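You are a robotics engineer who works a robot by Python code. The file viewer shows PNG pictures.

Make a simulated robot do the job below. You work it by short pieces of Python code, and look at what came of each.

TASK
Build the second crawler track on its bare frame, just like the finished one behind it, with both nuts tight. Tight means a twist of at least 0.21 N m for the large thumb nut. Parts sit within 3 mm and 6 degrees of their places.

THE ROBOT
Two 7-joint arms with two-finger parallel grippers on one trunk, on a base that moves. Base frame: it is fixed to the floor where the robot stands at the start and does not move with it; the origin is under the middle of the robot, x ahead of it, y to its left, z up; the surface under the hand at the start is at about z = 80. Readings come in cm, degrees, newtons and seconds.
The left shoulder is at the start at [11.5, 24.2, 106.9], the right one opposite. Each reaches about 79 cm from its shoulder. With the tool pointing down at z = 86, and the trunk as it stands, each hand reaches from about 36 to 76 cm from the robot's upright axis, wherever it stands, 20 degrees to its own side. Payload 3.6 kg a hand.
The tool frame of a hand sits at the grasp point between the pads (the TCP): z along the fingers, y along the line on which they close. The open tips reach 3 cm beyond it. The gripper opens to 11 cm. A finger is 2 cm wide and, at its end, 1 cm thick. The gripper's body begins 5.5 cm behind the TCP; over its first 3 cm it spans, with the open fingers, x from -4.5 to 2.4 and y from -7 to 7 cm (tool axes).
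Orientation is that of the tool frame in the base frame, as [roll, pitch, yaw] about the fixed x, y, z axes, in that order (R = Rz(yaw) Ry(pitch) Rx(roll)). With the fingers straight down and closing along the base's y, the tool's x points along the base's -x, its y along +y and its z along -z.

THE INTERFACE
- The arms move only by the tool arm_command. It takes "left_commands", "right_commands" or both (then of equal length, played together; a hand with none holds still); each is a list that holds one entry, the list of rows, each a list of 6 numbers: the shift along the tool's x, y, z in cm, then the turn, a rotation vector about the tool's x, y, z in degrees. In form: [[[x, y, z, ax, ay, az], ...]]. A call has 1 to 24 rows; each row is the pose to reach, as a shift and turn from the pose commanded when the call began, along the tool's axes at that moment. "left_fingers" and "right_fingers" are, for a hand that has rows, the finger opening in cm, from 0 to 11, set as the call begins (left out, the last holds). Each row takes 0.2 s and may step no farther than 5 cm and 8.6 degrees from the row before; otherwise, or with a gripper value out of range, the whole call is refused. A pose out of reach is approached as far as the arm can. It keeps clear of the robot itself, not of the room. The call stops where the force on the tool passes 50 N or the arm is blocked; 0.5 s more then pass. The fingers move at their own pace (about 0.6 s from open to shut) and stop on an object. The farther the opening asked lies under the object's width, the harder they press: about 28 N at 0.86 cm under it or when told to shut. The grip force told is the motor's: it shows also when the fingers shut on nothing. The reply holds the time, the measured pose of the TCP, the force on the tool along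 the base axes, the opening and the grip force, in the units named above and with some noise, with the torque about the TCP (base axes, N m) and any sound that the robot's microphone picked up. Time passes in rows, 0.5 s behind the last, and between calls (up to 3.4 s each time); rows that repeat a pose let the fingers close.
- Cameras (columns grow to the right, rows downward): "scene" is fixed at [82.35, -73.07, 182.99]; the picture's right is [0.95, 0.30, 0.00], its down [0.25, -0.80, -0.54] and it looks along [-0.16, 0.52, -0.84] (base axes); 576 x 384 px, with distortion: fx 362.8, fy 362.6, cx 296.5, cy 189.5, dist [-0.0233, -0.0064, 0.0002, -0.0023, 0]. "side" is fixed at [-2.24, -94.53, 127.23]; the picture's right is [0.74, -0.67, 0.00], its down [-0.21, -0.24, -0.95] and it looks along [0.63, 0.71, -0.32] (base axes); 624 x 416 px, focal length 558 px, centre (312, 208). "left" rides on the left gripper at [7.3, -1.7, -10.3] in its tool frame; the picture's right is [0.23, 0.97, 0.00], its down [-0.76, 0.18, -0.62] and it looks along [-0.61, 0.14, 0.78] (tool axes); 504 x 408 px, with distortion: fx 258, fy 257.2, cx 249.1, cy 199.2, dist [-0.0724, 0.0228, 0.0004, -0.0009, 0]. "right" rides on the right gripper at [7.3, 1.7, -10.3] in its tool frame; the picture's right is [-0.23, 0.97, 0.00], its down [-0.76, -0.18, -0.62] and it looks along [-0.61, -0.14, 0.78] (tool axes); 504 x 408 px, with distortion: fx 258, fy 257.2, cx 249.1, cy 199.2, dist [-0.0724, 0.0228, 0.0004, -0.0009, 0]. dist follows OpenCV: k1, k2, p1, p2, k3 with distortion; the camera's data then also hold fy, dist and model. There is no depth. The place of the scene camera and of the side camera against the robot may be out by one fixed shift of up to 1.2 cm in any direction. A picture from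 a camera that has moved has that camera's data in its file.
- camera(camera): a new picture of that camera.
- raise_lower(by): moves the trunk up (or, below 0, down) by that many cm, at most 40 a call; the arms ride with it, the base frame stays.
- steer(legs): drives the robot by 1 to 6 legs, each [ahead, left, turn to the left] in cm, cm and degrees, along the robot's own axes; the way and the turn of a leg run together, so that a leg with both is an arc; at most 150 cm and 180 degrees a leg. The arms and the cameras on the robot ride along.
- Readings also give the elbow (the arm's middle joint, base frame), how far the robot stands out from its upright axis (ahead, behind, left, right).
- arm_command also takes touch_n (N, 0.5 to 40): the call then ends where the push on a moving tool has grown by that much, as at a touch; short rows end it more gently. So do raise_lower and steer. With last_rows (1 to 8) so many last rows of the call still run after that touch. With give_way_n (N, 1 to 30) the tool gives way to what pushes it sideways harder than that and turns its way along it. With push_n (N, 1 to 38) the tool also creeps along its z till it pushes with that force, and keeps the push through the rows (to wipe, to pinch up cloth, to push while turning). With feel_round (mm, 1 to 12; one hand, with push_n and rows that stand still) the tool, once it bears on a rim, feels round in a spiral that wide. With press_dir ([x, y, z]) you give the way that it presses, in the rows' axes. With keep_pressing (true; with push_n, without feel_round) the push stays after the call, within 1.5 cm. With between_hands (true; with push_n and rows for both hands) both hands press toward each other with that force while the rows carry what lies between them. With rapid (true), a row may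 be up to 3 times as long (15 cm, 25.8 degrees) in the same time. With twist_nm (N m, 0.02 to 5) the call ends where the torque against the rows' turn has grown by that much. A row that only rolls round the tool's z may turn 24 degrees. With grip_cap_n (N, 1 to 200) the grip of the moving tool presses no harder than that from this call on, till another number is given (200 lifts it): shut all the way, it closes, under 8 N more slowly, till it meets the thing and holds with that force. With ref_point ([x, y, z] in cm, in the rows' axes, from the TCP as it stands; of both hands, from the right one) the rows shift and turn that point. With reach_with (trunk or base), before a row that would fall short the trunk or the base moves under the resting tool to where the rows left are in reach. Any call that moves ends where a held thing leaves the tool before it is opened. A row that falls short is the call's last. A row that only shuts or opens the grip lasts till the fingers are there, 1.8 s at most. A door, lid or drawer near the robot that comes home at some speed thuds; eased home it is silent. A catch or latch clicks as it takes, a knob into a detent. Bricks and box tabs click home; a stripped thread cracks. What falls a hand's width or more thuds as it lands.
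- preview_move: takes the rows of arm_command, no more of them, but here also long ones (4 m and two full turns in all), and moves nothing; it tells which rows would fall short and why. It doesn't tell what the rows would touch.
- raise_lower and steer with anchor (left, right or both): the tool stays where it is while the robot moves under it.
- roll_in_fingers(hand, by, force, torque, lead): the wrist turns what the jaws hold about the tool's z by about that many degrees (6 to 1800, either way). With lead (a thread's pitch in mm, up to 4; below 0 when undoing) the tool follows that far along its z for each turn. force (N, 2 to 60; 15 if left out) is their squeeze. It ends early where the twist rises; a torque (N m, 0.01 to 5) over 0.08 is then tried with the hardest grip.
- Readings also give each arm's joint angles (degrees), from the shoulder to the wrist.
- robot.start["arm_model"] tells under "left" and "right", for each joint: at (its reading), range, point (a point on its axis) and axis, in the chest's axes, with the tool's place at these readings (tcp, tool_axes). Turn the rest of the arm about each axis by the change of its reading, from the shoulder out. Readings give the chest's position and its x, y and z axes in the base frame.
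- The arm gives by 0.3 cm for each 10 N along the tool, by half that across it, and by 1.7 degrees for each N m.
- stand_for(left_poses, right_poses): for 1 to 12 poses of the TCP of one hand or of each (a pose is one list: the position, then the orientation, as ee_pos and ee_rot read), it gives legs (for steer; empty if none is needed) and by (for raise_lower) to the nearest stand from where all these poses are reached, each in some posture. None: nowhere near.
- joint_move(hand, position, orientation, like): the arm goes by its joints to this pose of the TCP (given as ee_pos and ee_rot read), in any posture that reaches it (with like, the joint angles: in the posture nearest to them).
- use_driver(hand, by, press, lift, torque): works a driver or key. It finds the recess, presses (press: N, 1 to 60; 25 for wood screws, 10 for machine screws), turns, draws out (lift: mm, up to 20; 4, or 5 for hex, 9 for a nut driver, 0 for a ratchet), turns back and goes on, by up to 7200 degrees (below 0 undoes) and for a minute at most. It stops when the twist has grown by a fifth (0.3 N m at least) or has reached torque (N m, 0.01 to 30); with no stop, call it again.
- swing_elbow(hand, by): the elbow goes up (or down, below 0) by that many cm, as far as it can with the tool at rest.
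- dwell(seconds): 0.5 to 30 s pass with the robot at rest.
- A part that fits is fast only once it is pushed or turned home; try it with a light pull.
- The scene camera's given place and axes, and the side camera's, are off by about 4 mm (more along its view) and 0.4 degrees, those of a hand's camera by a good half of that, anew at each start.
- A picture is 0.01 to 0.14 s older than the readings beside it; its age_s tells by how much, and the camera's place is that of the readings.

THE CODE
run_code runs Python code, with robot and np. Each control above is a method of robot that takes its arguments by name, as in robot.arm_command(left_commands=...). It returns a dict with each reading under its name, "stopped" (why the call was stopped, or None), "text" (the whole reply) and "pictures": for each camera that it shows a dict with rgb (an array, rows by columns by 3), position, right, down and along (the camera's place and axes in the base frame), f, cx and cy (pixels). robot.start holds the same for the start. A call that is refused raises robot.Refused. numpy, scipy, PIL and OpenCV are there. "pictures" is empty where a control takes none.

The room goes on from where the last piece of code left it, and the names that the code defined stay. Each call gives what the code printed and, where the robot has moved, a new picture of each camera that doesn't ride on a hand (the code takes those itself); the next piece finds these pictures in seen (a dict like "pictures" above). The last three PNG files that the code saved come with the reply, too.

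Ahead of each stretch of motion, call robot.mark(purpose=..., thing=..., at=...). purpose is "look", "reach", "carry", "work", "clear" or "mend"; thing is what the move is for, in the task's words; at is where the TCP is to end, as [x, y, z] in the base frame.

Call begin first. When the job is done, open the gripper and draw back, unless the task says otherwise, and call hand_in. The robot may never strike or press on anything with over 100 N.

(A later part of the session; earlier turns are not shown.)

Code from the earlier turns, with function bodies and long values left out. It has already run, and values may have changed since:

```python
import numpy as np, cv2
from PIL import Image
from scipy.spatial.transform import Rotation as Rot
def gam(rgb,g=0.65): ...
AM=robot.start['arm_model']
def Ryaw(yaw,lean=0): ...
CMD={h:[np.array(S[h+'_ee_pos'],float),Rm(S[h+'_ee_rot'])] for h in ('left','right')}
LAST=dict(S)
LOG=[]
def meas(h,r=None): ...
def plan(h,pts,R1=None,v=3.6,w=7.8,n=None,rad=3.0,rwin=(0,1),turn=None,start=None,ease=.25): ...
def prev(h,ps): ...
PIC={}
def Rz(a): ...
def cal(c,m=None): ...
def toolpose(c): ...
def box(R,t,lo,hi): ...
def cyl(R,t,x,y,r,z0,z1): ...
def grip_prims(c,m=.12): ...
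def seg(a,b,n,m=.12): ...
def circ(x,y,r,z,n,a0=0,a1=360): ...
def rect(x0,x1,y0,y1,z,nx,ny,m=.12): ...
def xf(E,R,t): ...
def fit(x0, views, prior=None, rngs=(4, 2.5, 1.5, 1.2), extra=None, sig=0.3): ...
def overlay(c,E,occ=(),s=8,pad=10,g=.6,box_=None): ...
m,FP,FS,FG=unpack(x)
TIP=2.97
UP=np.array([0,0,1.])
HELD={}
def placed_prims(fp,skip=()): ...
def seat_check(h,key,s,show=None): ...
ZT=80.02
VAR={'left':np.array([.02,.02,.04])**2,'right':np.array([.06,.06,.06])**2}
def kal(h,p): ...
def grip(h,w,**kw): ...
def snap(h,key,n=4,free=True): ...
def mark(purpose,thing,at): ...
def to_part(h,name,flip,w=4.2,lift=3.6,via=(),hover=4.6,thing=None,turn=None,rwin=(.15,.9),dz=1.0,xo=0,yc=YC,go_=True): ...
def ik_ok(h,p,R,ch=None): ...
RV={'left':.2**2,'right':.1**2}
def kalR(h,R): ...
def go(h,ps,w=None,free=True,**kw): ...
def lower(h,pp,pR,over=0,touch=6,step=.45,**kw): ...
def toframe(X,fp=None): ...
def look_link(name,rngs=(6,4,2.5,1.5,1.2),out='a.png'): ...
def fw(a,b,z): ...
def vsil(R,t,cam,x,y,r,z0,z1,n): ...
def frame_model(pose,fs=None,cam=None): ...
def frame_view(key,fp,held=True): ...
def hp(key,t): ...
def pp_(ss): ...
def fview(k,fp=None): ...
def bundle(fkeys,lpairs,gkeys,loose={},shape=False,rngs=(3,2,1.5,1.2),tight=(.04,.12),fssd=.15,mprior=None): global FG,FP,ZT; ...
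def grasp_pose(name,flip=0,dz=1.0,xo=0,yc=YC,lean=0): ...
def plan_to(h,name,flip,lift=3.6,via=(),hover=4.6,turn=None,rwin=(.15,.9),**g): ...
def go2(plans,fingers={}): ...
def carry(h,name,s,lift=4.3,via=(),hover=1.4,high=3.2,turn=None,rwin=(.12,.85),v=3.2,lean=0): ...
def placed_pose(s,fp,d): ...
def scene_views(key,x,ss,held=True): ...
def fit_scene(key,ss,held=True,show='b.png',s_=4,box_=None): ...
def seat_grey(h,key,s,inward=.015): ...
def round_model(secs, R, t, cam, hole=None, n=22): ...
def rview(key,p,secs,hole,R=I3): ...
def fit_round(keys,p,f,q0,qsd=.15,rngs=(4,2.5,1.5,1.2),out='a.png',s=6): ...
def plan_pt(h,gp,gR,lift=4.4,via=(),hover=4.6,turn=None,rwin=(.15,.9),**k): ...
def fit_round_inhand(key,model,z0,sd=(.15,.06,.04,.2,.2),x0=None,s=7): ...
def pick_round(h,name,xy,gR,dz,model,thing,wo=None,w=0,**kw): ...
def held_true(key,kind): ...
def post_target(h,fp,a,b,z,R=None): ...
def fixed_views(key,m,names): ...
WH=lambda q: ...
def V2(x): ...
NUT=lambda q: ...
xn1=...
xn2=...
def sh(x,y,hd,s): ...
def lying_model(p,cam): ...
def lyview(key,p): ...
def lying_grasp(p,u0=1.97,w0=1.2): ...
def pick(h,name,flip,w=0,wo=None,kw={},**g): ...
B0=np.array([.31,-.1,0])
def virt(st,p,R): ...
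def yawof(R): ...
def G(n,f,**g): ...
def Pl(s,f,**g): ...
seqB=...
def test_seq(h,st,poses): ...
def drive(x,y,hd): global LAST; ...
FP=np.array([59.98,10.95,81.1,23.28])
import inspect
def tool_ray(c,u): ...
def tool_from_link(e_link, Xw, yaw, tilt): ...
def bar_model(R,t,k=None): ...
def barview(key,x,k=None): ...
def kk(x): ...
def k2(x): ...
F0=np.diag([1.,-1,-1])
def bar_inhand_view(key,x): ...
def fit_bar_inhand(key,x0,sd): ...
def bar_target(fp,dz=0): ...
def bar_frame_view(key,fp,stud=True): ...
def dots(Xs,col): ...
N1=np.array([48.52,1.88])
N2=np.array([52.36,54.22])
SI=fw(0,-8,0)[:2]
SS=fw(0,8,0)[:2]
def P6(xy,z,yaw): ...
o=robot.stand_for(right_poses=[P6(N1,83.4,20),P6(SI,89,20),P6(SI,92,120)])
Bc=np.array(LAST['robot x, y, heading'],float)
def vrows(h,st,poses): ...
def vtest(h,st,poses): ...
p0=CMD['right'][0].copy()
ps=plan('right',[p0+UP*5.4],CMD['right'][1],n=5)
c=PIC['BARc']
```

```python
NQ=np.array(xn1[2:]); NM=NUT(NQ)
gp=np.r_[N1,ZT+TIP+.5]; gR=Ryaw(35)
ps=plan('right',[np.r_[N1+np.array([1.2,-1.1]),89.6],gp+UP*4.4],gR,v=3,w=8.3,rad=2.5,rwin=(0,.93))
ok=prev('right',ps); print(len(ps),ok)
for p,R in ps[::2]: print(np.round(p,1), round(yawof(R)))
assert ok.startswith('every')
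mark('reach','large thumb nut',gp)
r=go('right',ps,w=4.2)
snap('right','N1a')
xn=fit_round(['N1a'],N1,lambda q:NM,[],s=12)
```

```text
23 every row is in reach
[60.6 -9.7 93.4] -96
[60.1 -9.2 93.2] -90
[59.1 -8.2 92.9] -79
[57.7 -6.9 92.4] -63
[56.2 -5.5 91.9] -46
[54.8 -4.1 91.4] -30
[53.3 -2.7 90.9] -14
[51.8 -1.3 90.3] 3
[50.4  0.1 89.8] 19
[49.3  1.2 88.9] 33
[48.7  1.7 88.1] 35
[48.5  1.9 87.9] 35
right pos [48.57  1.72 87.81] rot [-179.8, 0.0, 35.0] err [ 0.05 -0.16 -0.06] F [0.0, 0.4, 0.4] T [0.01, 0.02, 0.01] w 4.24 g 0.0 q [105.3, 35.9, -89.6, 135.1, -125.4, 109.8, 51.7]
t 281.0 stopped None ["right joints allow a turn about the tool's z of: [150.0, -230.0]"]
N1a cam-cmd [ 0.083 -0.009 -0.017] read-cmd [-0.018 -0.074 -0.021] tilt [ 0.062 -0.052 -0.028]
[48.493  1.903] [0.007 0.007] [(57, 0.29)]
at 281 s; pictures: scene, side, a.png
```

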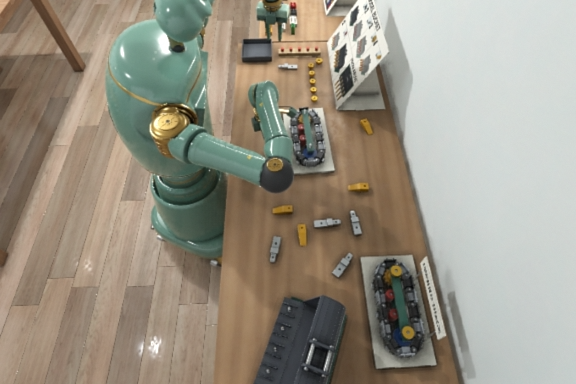

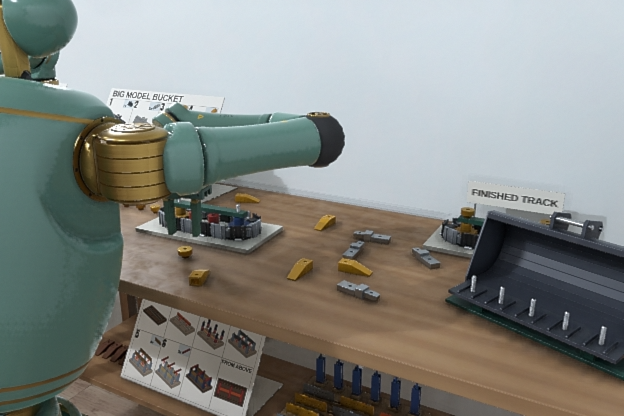

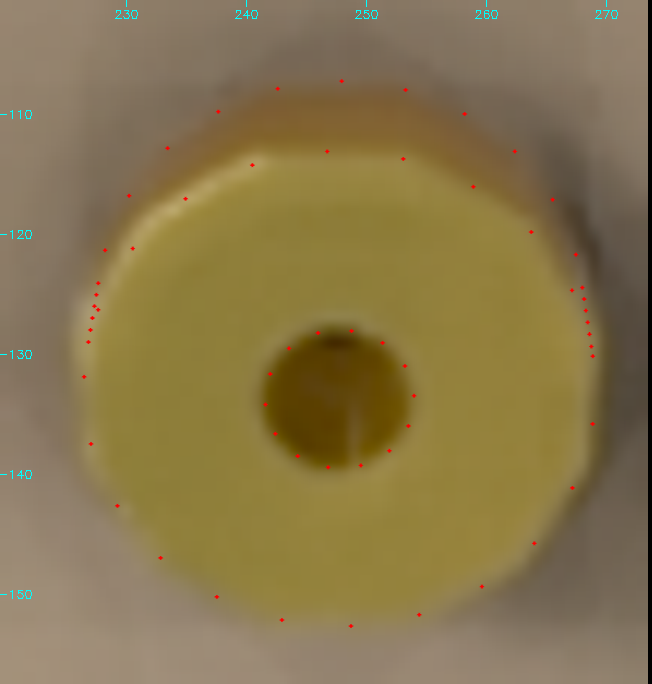

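```python
def poly_edges(ap,z,n=12,k=3):
    Rv=ap/np.cos(np.pi/n); E=[]
    for i in range(n):
        a0=(i-.5)*2*np.pi/n; a1=(i+.5)*2*np.pi/n
        E.append(seg((Rv*np.cos(a0),Rv*np.sin(a0),z),(Rv*np.cos(a1),Rv*np.sin(a1),z),k,.2))
    return np.vstack(E)
def nut_view(key,xyz,ang,ap=1.44,rh=.42,H=1.68,R=None):
    c=cal(PIC[key]); R=(np.eye(3) if R is None else R)@Rz(ang); t=np.array(xyz,float)
    E=[poly_edges(ap,H),circ(0,0,rh,H,16)]
    lo=poly_edges(ap,.565); cl=R.T@(np.array(c['position'])-t)
    nr=lo[:,:2]/np.linalg.norm(lo[:,:2],axis=1,keepdims=True)
    keep=((cl[:2]-lo[:,:2])*nr).sum(1)>0.45*np.linalg.norm(cl[:2])
    E.append(lo[keep])
    return (c,xf(np.vstack(E),R,t),list(grip_prims(PIC[key])))
def fit_nut(key,xy,z=ZT,zsd=.01,free=False,out='a.png',angs=(0,7.5,15,22.5)):
    best=None
    for a in angs:
        x0=np.r_[xy,z,a,1.44,.42]; sd=np.array([.5,.5,zsd,20,.05 if free else .003,.05 if free else .003])
        x,s,info=fit(x0,lambda x:[nut_view(key,x[:3],x[3],x[4],x[5])],prior=(x0,sd),rngs=(3,2,1.5,1.2))
        if best is None or info[0][1]<best[2][0][1]: best=(x,s,info)
    x,s,info=best; print('nut',np.round(x,3),np.round(s,3),info)
    c,E,occ=nut_view(key,x[:3],x[3],x[4],x[5])
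    if out: Image.fromarray(overlay(c,E,occ,s=10,pad=10)).save(out)
    return x
xa=fit_nut('N1a',xn[:2],free=True)
```

```text
Traceback (most recent call last):
  File "code144", line 25, in <module>
    xa=fit_nut('N1a',xn[:2],free=True)
  File "code144", line 19, in fit_nut
    x,s,info=fit(x0,lambda x:[nut_view(key,x[:3],x[3],x[4],x[5])],prior=(x0,sd),rngs=(3,2,1.5,1.2))
             ~~~^^^^^^^^^^^^^^^^^^^^^^^^^^^^^^^^^^^^^^^^^^^^^^^^^^^^^^^^^^^^^^^^^^^^^^^^^^^^^^^^^^^
  File "code14", line 80, in fit
    s=least_squares(res,x,diff_step=None,max_nfev=25); x=s.x
  File "code14", line 74, in res
    r=[(((proj(c,E[:,:3])-q)*n).sum(1)*w)[w>0]/sig for (c,E,occ),(q,n,w) in zip(views(x),M)]
          ~~~~~~~~~~~~~~~^~
ValueError: operands could not be broadcast together with shapes (61,2) (62,2)
at 281 s; pictures: none, as the robot has not moved
```

```python
def nut_view(key,xyz,ang,ap=1.44,rh=.42,H=1.68,R=None,ref=None):
    c=cal(PIC[key]); Rb=(np.eye(3) if R is None else R); R=Rb@Rz(ang); t=np.array(xyz,float)
    E=[poly_edges(ap,H),circ(0,0,rh,H,16)]
    rt,ra=(t,ang) if ref is None else ref
    l0=poly_edges(1.44,.565); cl=Rz(ra).T@(np.array(c['position'])-rt)
    nr=l0[:,:2]/np.linalg.norm(l0[:,:2],axis=1,keepdims=True)
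    keep=((cl[:2]-l0[:,:2])*nr).sum(1)>0.45*np.linalg.norm(cl[:2])
    E.append(poly_edges(ap,.565)[keep])
    return (c,xf(np.vstack(E),R,t),list(grip_prims(PIC[key])))
def fit_nut(key,xy,z=ZT,zsd=.01,free=False,out='a.png',angs=(0,7.5,15,22.5),xysd=.5):
    best=None
    for a in angs:
        x0=np.r_[xy,z,a,NA[0],NA[1]]; sd=np.array([xysd,xysd,zsd,20,.05 if free else .003,.05 if free else .003])
        x,s,info=fit(x0,lambda x:[nut_view(key,x[:3],x[3],x[4],x[5],ref=(x0[:3],a))],prior=(x0,sd),rngs=(3,2,1.5,1.2))
        if info[0][1] is not None and (best is None or info[0][1]<best[2][0][1]): best=(x,s,info)
    x,s,info=best; print('nut',np.round(x,3),np.round(s,3),info)
    c,E,occ=nut_view(key,x[:3],x[3],x[4],x[5])
    if out: Image.fromarray(overlay(c,E,occ,s=10,pad=10)).save(out)
    return x
NA=[1.44,.42]
xa=fit_nut('N1a',xn[:2],free=True)
```

```text
nut [48.481  1.921 80.001 -7.693  1.453  0.422] [0.007 0.005 0.01  1.498 0.005 0.006] [(61, 0.17)]
at 281 s; pictures: a.png
```

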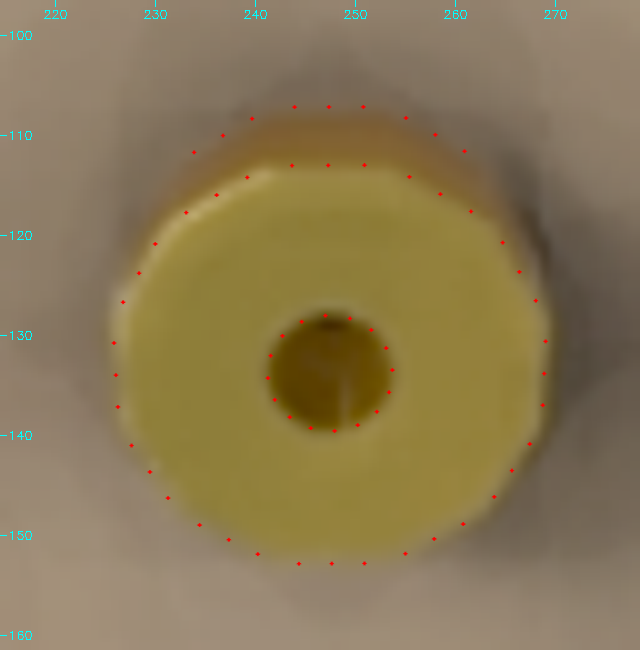

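```python
NA=[1.453,.422]
gp=np.r_[xa[:2],ZT+TIP+.45]; gR=Ryaw(xa[3]+60)
ps=plan('right',[gp+UP*2.4,gp],gR,n=7,rwin=(0,.65),rad=1.2)
print(prev('right',ps))
mark('reach','large thumb nut',gp)
r=go('right',ps)
grip('right',0)
snap('right','N1g',free=False)
def nut_inhand(key,h,x0,sd,out='a.png'):
    tp_,tR_=toolpose(PIC[key]); x0=np.array(x0,float)
    def V(x):
        Rh=Rot.from_rotvec(np.radians([x[3],x[4],0])).as_matrix()@F0
        c,E,occ=nut_view(key,tp_+tR_@x[:3],x[5],NA[0],NA[1],R=tR_@Rh,ref=(tp_+tR_@x0[:3],yawof(tR_)+x0[5]))
        return [(c,E,occ)]
    x,s,info=fit(x0,V,prior=(x0,np.array(sd)),rngs=(3,2,1.5,1.2))
    print('nut in hand',np.round(x,3),np.round(s,3),info)
    c,E,occ=V(x)[0]
    if out: Image.fromarray(overlay(c,E,occ,s=10,pad=12)).save(out)
    HELD[h]=(x[:3].copy(),Rot.from_rotvec(np.radians([x[3],x[4],0])).as_matrix()@F0,x)
    return x
tp_,tR_=toolpose(PIC['N1g'])
xg=nut_inhand('N1g','right',[0,0,tp_[2]-ZT,0,0,0],(.15,.06,.04,.2,.2,3))
```

```text
every row is in reach
right pos [48.46  2.01 83.37] rot [179.9, -0.1, 52.2] err [-0.02  0.09 -0.05] F [-0.5, -0.1, -0.6] T [-0.01, -0.01, 0.04] w 4.24 g 0.0 q [102.7, 34.9, -97.0, 134.1, -130.2, 103.5, 38.1]
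t 282.9 stopped None ["right joints allow a turn about the tool's z of: [160.0, -230.0]"]
right pos [48.45  2.03 83.36] rot [179.9, -0.1, 52.2] err [-0.03  0.08 -0.05] F [-0.3, 0.2, -0.1] T [-0.05, -0.03, 0.01] w 2.76 g 27.8 q [102.7, 34.8, -97.0, 134.0, -130.1, 103.5, 38.1]
t 283.4 stopped None ["right joints allow a turn about the tool's z of: [160.0, -230.0]"]
N1g cam-cmd [ 0.067 -0.017  0.004] read-cmd [-0.025  0.085 -0.047] tilt [-0.156  0.035 -0.093]
nut in hand [-0.073 -0.015  3.332  0.008 -0.146 -0.18 ] [0.02  0.009 0.029 0.195 0.187 1.448] [(46, 0.16)]
at 283 s; pictures: scene, side, a.png
```

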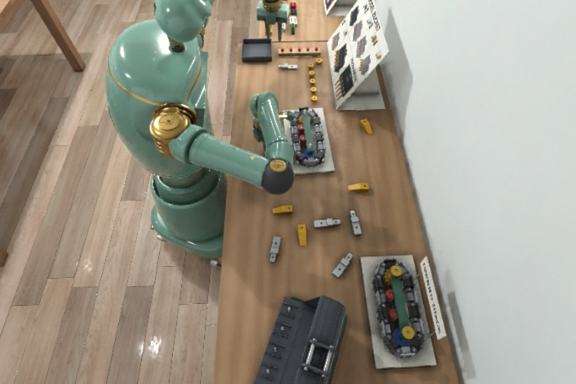

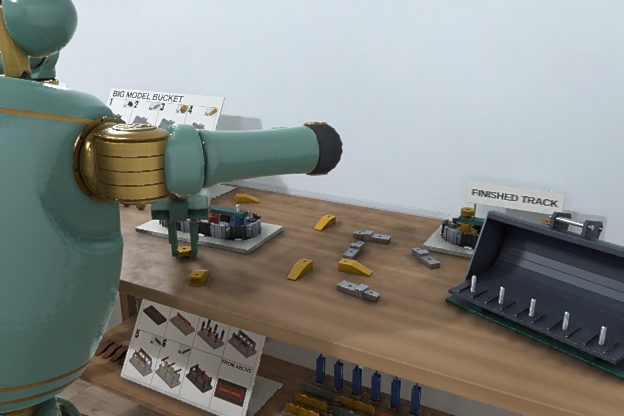

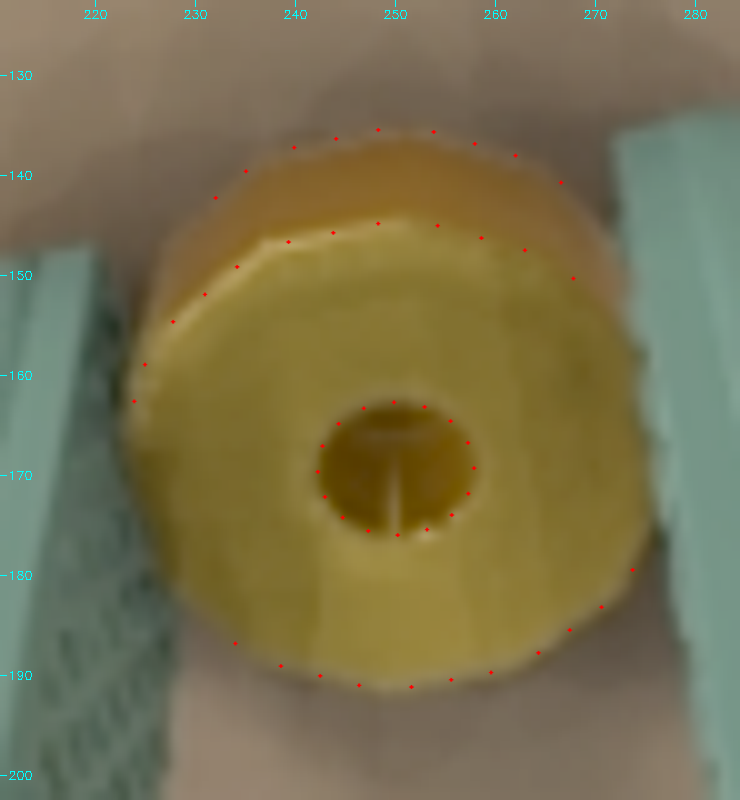

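```python
SI3=fw(0,-FS['pb'],FS['hs']); print(SI3)
hz=HELD['right'][0][2]
pp=np.r_[SI3[:2],SI3[2]+hz]; pR=Ryaw(180)
p0=CMD['right'][0].copy()
ps=plan('right',[p0+UP*6.5,np.r_[p0[:2]*.5+pp[:2]*.5,pp[2]+1.7],pp+UP*1.9,pp+UP*1.3],pR,v=3,w=8.4,rad=3,rwin=(.06,.95))
ok=prev('right',ps); print(len(ps),ok)
for p,R in ps[::2]: print(np.round(p,1), round(yawof(R)))
assert ok.startswith('every') and len(ps)<=24
mark('carry','large thumb nut',pp)
r=go('right',ps)
snap('right','N1h')
c=PIC['N1h']
Image.fromarray(cv2.resize(gam(c['rgb'][:270,60:440],.8).astype(np.uint8),None,fx=4,fy=4,interpolation=cv2.INTER_CUBIC)).save('b.png')
if LAST['right_gripper_width']>2.4: xg2=nut_inhand('N1h','right',xg,(.1,.05,.04,.3,.3,3))
```

```text
[63.139  3.608  6.482]
40 right hand would fall short: row 13, 14, 15, 16, 17, 18, 19, 20 (row 13: the arm is stretched; short by 5.3 cm and 9.0 degrees; no clear posture reaches the last pose from here; with reach_with the robot looks for a place from which the rows are in reach)
[48.5  1.9 83.6] 52
[48.5  1.9 84.7] 52
[48.5  1.9 87.1] 52
[48.8  2.  86.2] 55
[49.3  2.  81.4] 63
[49.8  2.1 75.7] 72
[50.4  2.2 69.8] 82
[50.9  2.2 63.9] 91
[51.5  2.3 58. ] 101
[52.   2.3 52.1] 111
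[52.6  2.4 46.2] 120
[53.1  2.5 40.3] 130
[53.7  2.5 34.4] 139
[54.2  2.6 28.5] 149
[54.8  2.7 22.6] 158
[55.3  2.7 16.8] 168
[56.5  2.8 12.3] 175
[59.8  3.2 11.6] 180
[62.2  3.5 11.6] 180
[63.1  3.6 11.3] 180
Traceback (most recent call last):
  File "code147", line 8, in <module>
    assert ok.startswith('every') and len(ps)<=24
           ^^^^^^^^^^^^^^^^^^^^^^^^^^^^^^^^^^^^^^
AssertionError
at 283 s; pictures: scene, side
```

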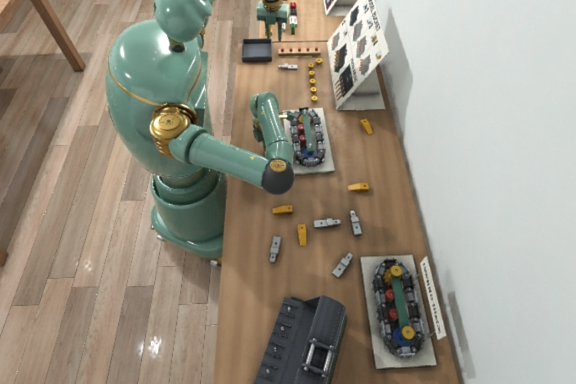

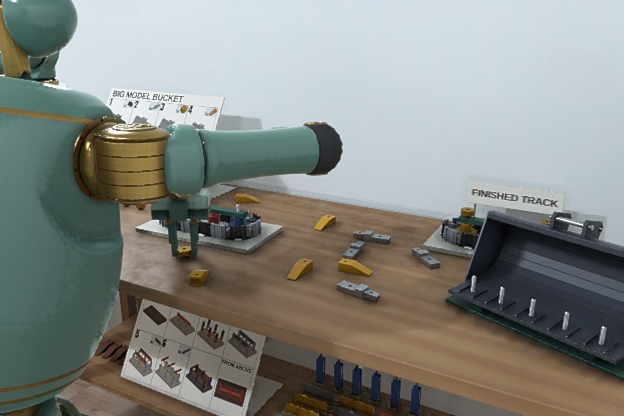

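```python
SI3=fw(0,-FS['pb'],FP[2]+FS['hs']); print(SI3)
pp=np.r_[SI3[:2],SI3[2]+hz]; pR=Ryaw(180)
ps=plan('right',[p0+UP*6.5,np.r_[p0[:2]*.5+pp[:2]*.5,pp[2]+1.7],pp+UP*1.9,pp+UP*1.3],pR,v=3,w=8.4,rad=3,rwin=(.04,.96),ease=.15)
ok=prev('right',ps); print(len(ps),ok)
for p,R in ps[::2]: print(np.round(p,1), round(yawof(R)))
assert ok.startswith('every') and len(ps)<=24 and min(p[2] for p,R in ps)>83
mark('carry','large thumb nut',pp)
r=go('right',ps)
snap('right','N1h')
c=PIC['N1h']
Image.fromarray(cv2.resize(gam(c['rgb'][:270,60:440],.8).astype(np.uint8),None,fx=4,fy=4,interpolation=cv2.INTER_CUBIC)).save('b.png')
if LAST['right_gripper_width']>2.4: xg2=nut_inhand('N1h','right',xg,(.1,.05,.04,.3,.3,3))
```

```text
[63.139  3.608 87.582]
20 every row is in reach
[48.5  1.9 83.6] 52
[48.5  1.9 85.3] 59
[48.5  2.  87.8] 75
[49.7  2.1 90. ] 92
[51.9  2.3 91.2] 108
[54.2  2.6 92. ] 124
[56.6  2.9 92.5] 141
[59.1  3.2 92.7] 157
[61.6  3.4 92.7] 173
[63.1  3.6 92.4] 180
right pos [62.96  3.58 92.19] rot [-179.8, 0.0, 179.8] err [-0.18 -0.03 -0.02] F [0.5, 0.0, -0.6] T [0.02, 0.01, 0.0] w 2.76 g 28.2 q [125.0, 36.0, -106.6, 106.4, -105.9, 97.6, -119.6]
t 287.7 stopped None ["right joints allow a turn about the tool's z of: [320.0, -50.0]"]
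N1h cam-cmd [ 0.131  0.017 -0.006] read-cmd [-0.166 -0.025 -0.016] tilt [-0.165 -0.031 -0.232]
nut in hand [-0.072 -0.011  3.335  0.173 -0.261 -0.258] [0.019 0.01  0.026 0.27  0.249 1.152] [(49, 0.16)]
at 288 s; pictures: scene, side, b.png, a.png
```

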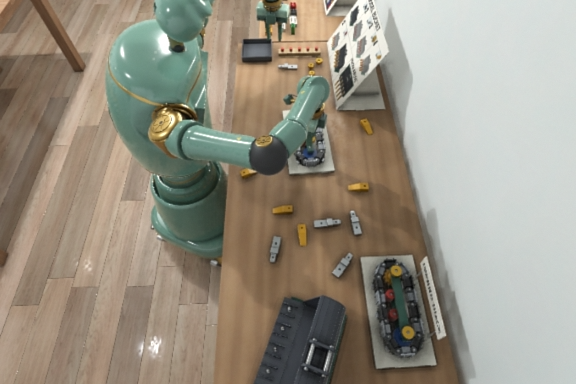

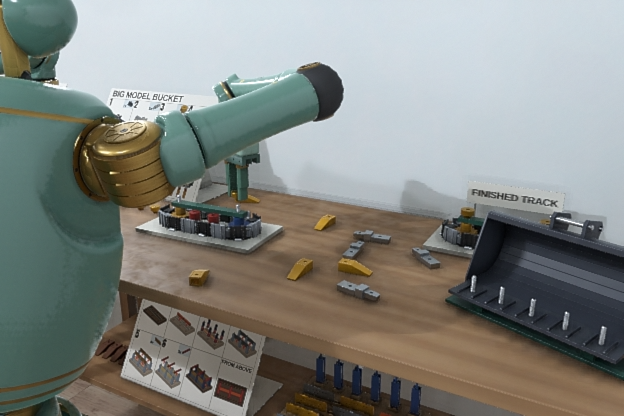

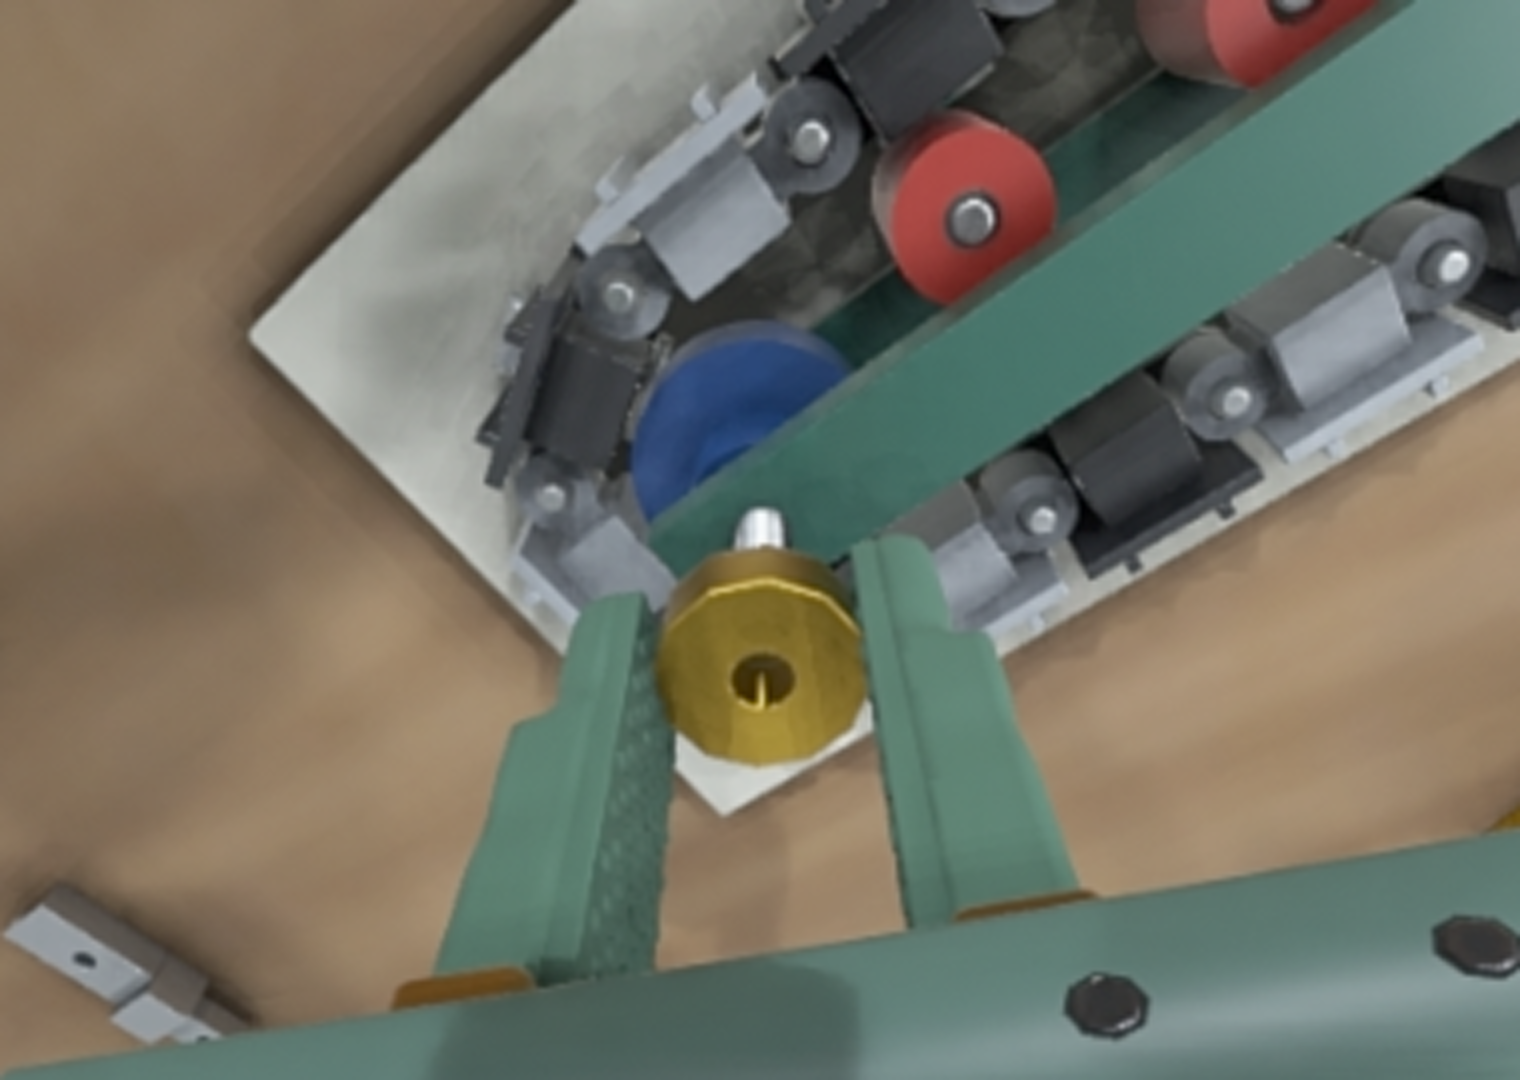

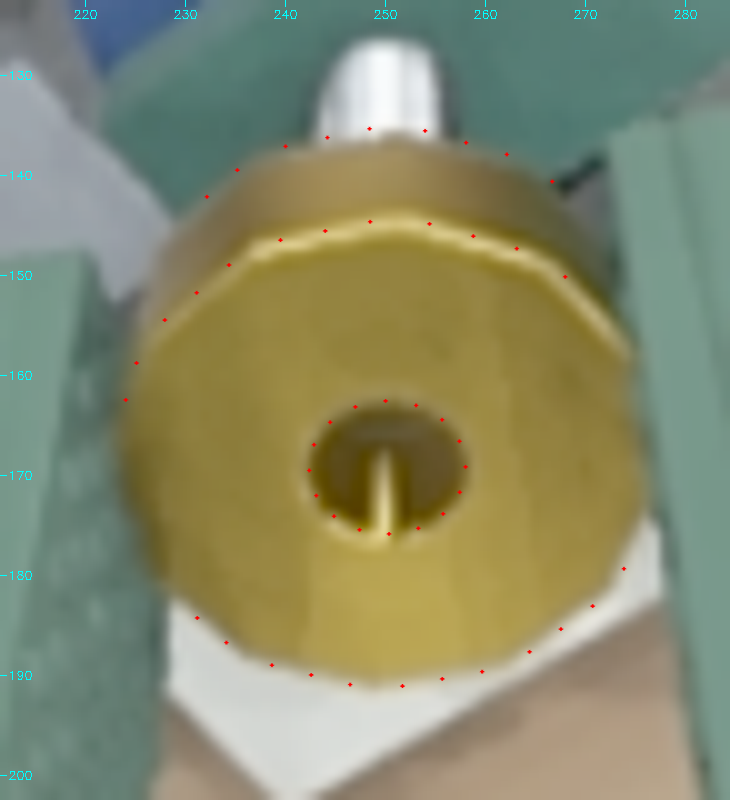

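```python
BARZ=4.03
def top_occ(key,fp,h=None):
    Rf=Rz(fp[3]); tf=np.array(fp[:3])
    occ=list(grip_prims(PIC[key]))+list(placed_prims(fp))+[box(Rf,tf,(-1.2,-9.8,BARZ),(1.2,9.8,BARZ+.98))]
    if h:
        tp_,tR_=toolpose(PIC[key]); t,Rh,_=HELD[h]
        occ.append(cyl(tR_@Rh,tp_+tR_@t,0,0,1.6,.5,1.75))
    return occ
def top_view(key,fp,h=None):
    c=cal(PIC[key]); A,B=FS['A'],FS['B']
    E=xf(rect(-A,A,-B,B,0,26,50,.03),Rz(fp[3]),np.array(fp[:3]))
    return [(c,E,top_occ(key,fp,h))]
def fit_top(key,h=None,x0=None,out='a.png'):
    x0=np.array(FP if x0 is None else x0,float)
    x,s,info=fit(x0,lambda x:top_view(key,x,h),prior=(x0,np.array([.3,.3,.15,1])),rngs=(4,2.5,1.5,1.2))
    print('frame',np.round(x,3),'d',np.round(x-np.array(FP),3),np.round(s,3),info)
    c,E,occ=top_view(key,x,h)[0]
    Rf=Rz(x[3]); tf=np.array(x[:3])
    ex=[circ(0,sg*FS['pb'],.39,BARZ+1,16) for sg in (1,-1)]+[circ(FS['qa'],sg*FS['qb'],.3,FS['qh'],10) for sg in (1,-1)]+[rect(-1.107,1.107,-9.71,9.71,BARZ+1,4,24)]
    if out: Image.fromarray(overlay(c,np.vstack([E,xf(np.vstack(ex),Rf,tf)]),list(grip_prims(PIC[key])),s=4,box_=(60,0,440,260))).save(out)
    return x
fpn=fit_top('N1h','right')
S=np.array(fpn[:3])+Rz(fpn[3])@np.array([0,-FS['pb'],FS['hs']])
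tp_,tR_=toolpose(PIC['N1h']); t,Rh,_=HELD['right']
print('stud',S,'nut',tp_+tR_@t,'tcp',tp_,CMD['right'][0], 'tilt',np.degrees(np.arcsin((tR_@Rh)[:2,2])))
```

```text
frame [59.919 10.958 81.06  23.449] d [-0.061  0.008 -0.04   0.169] [0.011 0.009 0.016 0.043] [(65, 0.05)]
stud [63.1    3.625 87.542] nut [63.198  3.591 88.871] tcp [63.126  3.605 92.206] [63.126  3.605 92.206] tilt [-0.26   0.234]
at 288 s; pictures: a.png
```

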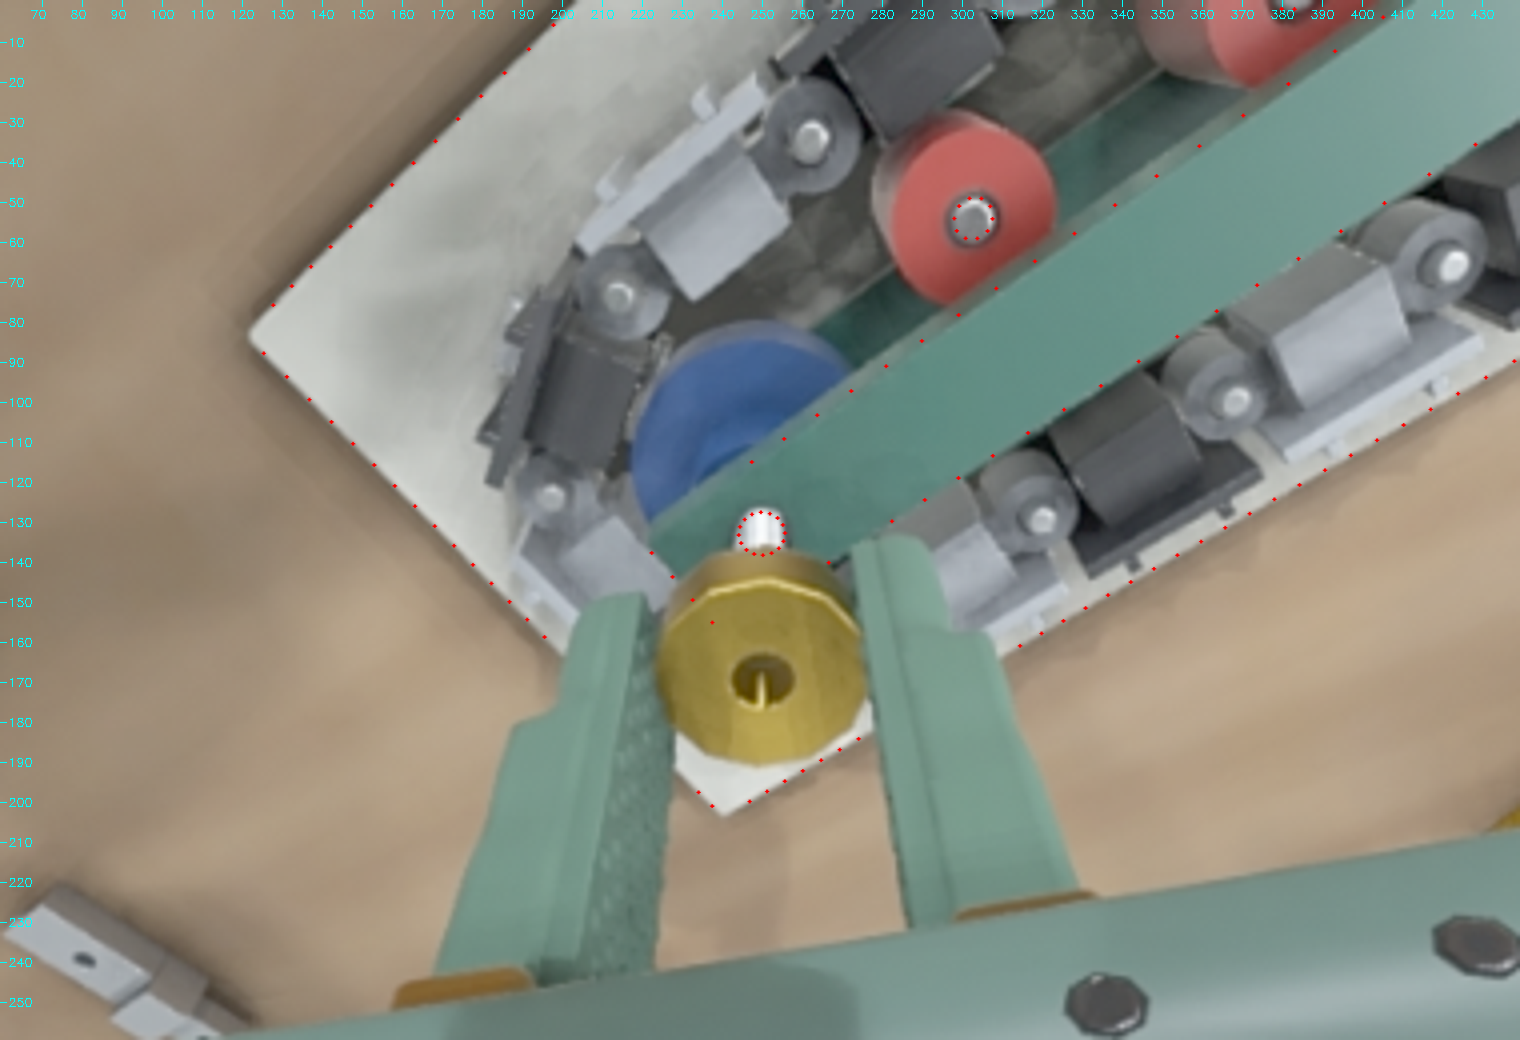

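```python
p0,R0c=CMD['right'][0].copy(),CMD['right'][1].copy()
xy=S[:2]-0.55*(tR_@t)[:2]
zc=S[2]+t[2]   # TCP height with the nut's foot level with the stud top
print(xy,zc)
zs=[p0[2]-.35,p0[2]-.75,zc+.3]+list(np.arange(zc+.12,zc-1.1,-.16))
ps=[(np.r_[xy,z],R0c) for z in zs]
mark('carry','large thumb nut',np.r_[xy,zc-.3])
r=go('right',ps,touch_n=3.5)
print(r['text'])
snap('right','N1t',free=False)
xg3=nut_inhand('N1t','right',xg2,(.1,.05,.04,.3,.3,3),out=None)
fp_=fit_top('N1t','right',fpn)
tp_,tR_=toolpose(PIC['N1t']); t,Rh,_=HELD['right']
print('nut foot in frame',np.round(toframe(tp_+tR_@t,fp_),3))
```

```text
[63.06   3.633] 90.8769139007602
right pos [63.01  3.56 90.11] rot [-179.8, 0.0, 179.7] err [0. 0. 0.] F [-1.0, -2.5, 0.1] T [0.02, 0.03, -0.02] w 2.7 g 28.1 q [122.4, 35.9, -107.4, 106.7, -107.4, 95.3, -117.9]
t 290.6 stopped stopped in row 11 (right hand): the force on the tool changed by as much as was asked; the commanded pose now lies on the row's line, as far along as the tool got ["right joints allow a turn about the tool's z of: [320.0, -50.0]", "stopped in row 11 (right hand): the force on the tool changed by as much as was asked; the commanded pose now lies on the row's line, as far along as the tool got"]
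time: 290.6
left_ee_pos: [37.29, 41.8, 100.0]
left_ee_rot: [179.9, 0.0, 97.7]
left_force: [-0.1, -0.5, 0.5]
left_torque: [-0.03, 0.0, 0.01]
left_gripper_width: 3.18
left_grip_force: 0.0
left_joint angles: [132.4, 68.3, -95.9, 124.2, 152.8, -124.8, -4.4]
left_elbow: [12.25, 55.12, 113.09]
right_ee_pos: [63.01, 3.56, 90.11]
right_ee_rot: [-179.8, 0.0, 179.7]
right_force: [-1.0, -2.5, 0.1]
right_torque: [0.02, 0.03, -0.02]
right_gripper_width: 2.7
right_grip_force: 28.1
right_joint angles: [122.4, 35.9, -107.4, 106.7, -107.4, 95.3, -117.9]
right_elbow: [60.65, -24.62, 113.86]
right joints allow a turn about the tool's z of: [320.0, -50.0]
trunk travel left (down, up): [-18.7, 57.7]
robot x, y, heading: [10.34, -2.09, 22.8]
stands out: [56.8, 32.8, 58.7, 47.1]
chest position: [19.17, 1.52, 107.34]
chest axes: [[0.8874, 0.3753, -0.2676], [-0.3895, 0.921, 0.0001], [0.2465, 0.1042, 0.9635]]
stopped in row 11 (right hand): the force on the tool changed by as much as was asked; the commanded pose now lies on the row's line, as far along as the tool got
N1t cam-cmd [ 0.23   0.1   -0.196] read-cmd [0. 0. 0.] tilt [-0.181  0.058 -0.023]
nut in hand [ 0.013 -0.014  3.307  0.168 -0.537 -6.673] [0.017 0.01  0.025 0.273 0.241 1.076] [(45, 0.11)]
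frame [59.84  10.919 81.199 23.327] d [-0.14  -0.031  0.099  0.047] [0.017 0.014 0.02  0.085] [(33, 0.05)]
nut foot in frame [-0.025 -8.031  5.604]
at 291 s; pictures: scene, side, a.png
```

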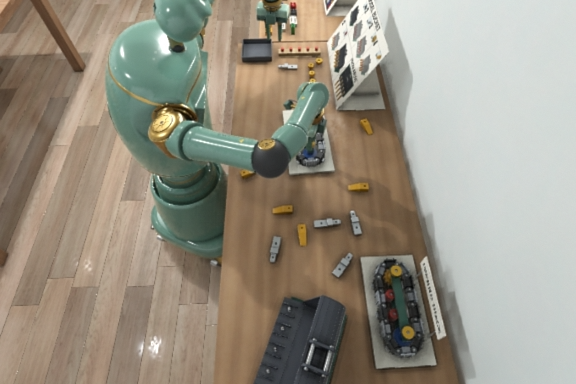

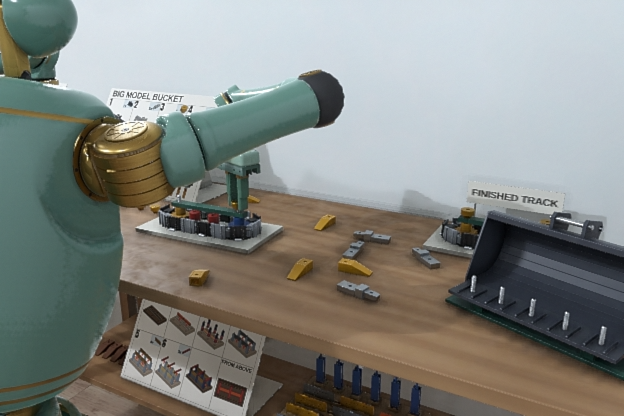

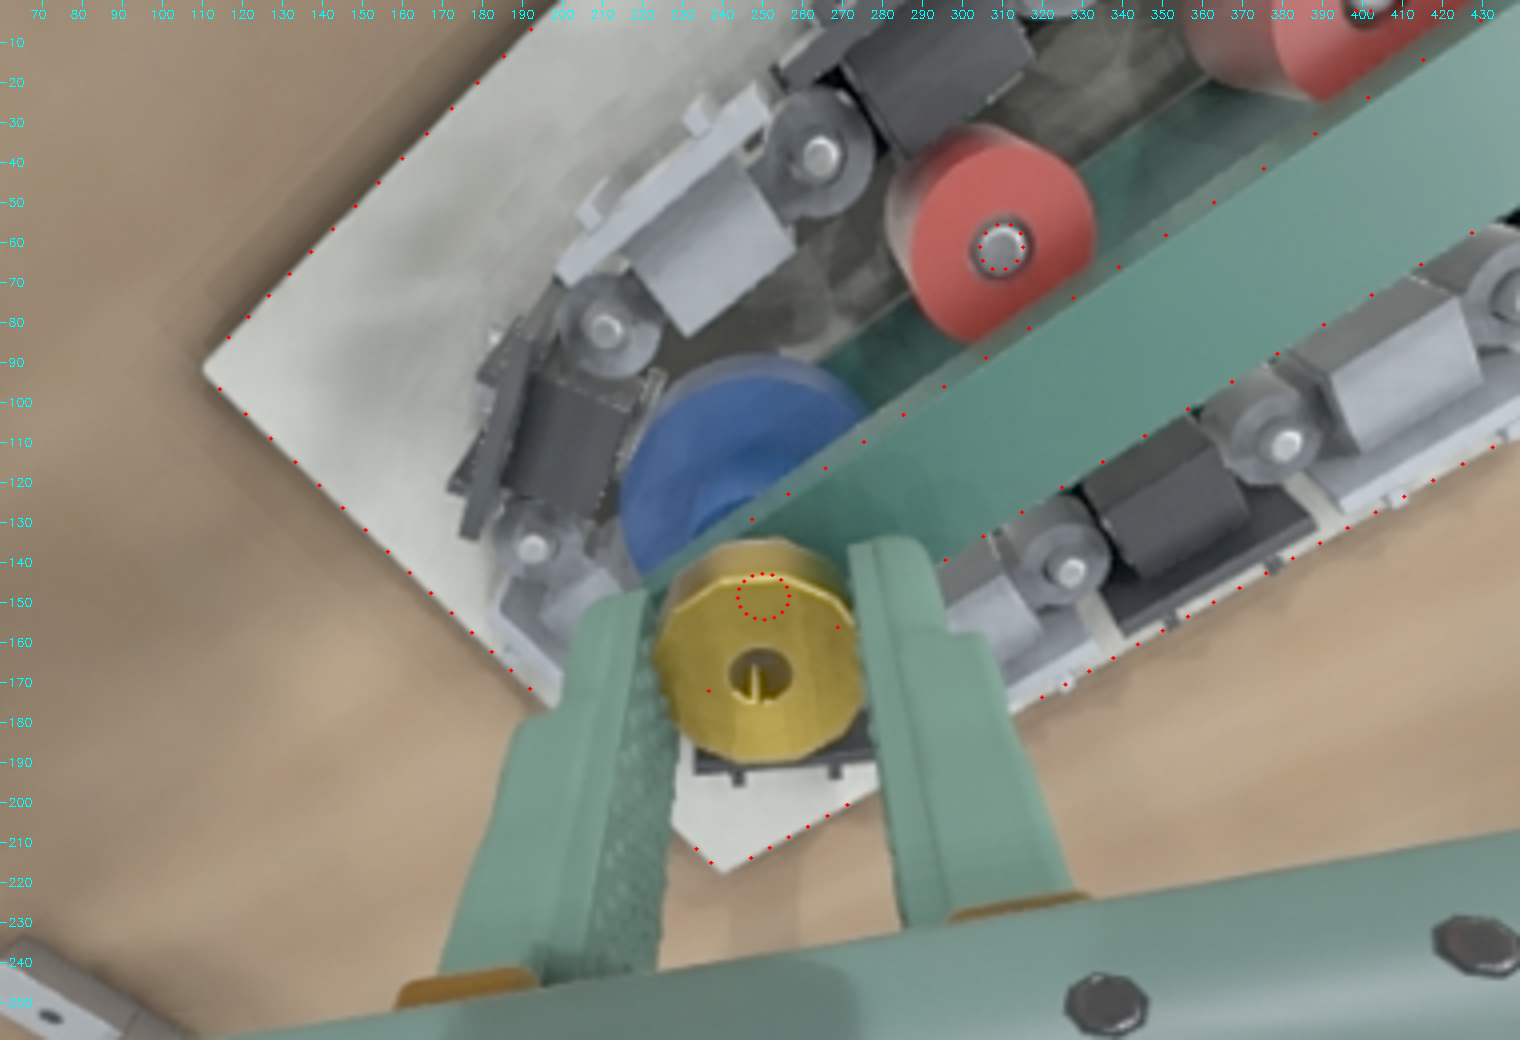

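```python
def resync(h,r):
    global LAST
    LAST=r; LOG.append(r)
    m=meas(h); CMD[h]=[np.array(m[0],float),np.array(m[1],float)]
    VAR[h]=np.full(3,.0036) if np.ndim(VAR[h]) else .0036
    RV[h]=np.full(3,.01) if np.ndim(RV[h]) else .01
print(VAR,RV,type(meas('right')),len(meas('right')))
mark('work','large thumb nut',CMD['right'][0]-UP*.5)
r=robot.roll_in_fingers(hand='right',by=720,lead=1.25,torque=.28)
print(r['text'])
resync('right',r)
snap('right','N1r',free=False)
fp_=fit_top('N1r',None,fpn,out='b.png')
S=np.array(fp_[:3])+Rz(fp_[3])@np.array([0,-FS['pb'],5.4])
xa=fit_nut('N1r',S[:2],z=S[2],zsd=.3,xysd=.02)
print(np.round(toframe(xa[:3],fp_),3))
```

```text
{'left': array([0.004, 0.004, 0.004]), 'right': array([0.004, 0.004, 0.004])} {'left': 0.010000000000000002, 'right': 0.010000000000000002} <class 'tuple'> 2
time: 327.1
left_ee_pos: [37.31, 41.82, 99.98]
left_ee_rot: [179.9, 0.0, 97.7]
left_force: [-0.2, 0.9, 0.3]
left_mean force: [0.04, -0.14, 0.03]
left_torque: [-0.01, 0.02, 0.01]
left_gripper_width: 3.18
left_grip_force: 0.1
left_joint angles: [132.4, 68.3, -95.9, 124.2, 152.8, -124.8, -4.4]
left_elbow: [12.25, 55.12, 113.09]
right_ee_pos: [62.83, 3.66, 89.84]
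right_ee_rot: [-179.9, -0.1, -0.7]
right_force: [0.4, -0.4, 0.6]
right_mean force: [0.18, 0.06, -0.23]
right_torque: [0.0, -0.02, 0.01]
right_gripper_width: 4.24
right_grip_force: 0.1
right_joint angles: [108.9, 37.9, -90.5, 107.4, -122.8, 110.3, 57.6]
right_elbow: [61.05, -25.18, 108.49]
trunk travel left (down, up): [-18.7, 57.6]
robot x, y, heading: [10.34, -2.09, 22.8]
stands out: [59.4, 32.8, 58.7, 47.1]
chest position: [19.18, 1.55, 107.34]
chest axes: [[0.8874, 0.3753, -0.2678], [-0.3895, 0.921, -0.0001], [0.2467, 0.1044, 0.9635]]
fingers rolled: 720.0
strokes: 5
N1r cam-cmd [ 0.321 -0.179 -0.007] read-cmd [0. 0. 0.] tilt [ 0.032  0.012 -0.148]
frame [59.722 11.013 81.108 23.525] d [-0.258  0.063  0.008  0.245] [0.004 0.004 0.012 0.024] [(73, 0.09)]
nut [62.902  3.689 86.409 -7.923  1.451  0.425] [0.014 0.005 0.025 1.071 0.003 0.003] [(61, 0.17)]
[-0.007 -7.984  5.3  ]
at 327 s; pictures: scene, side, b.png, a.png
```

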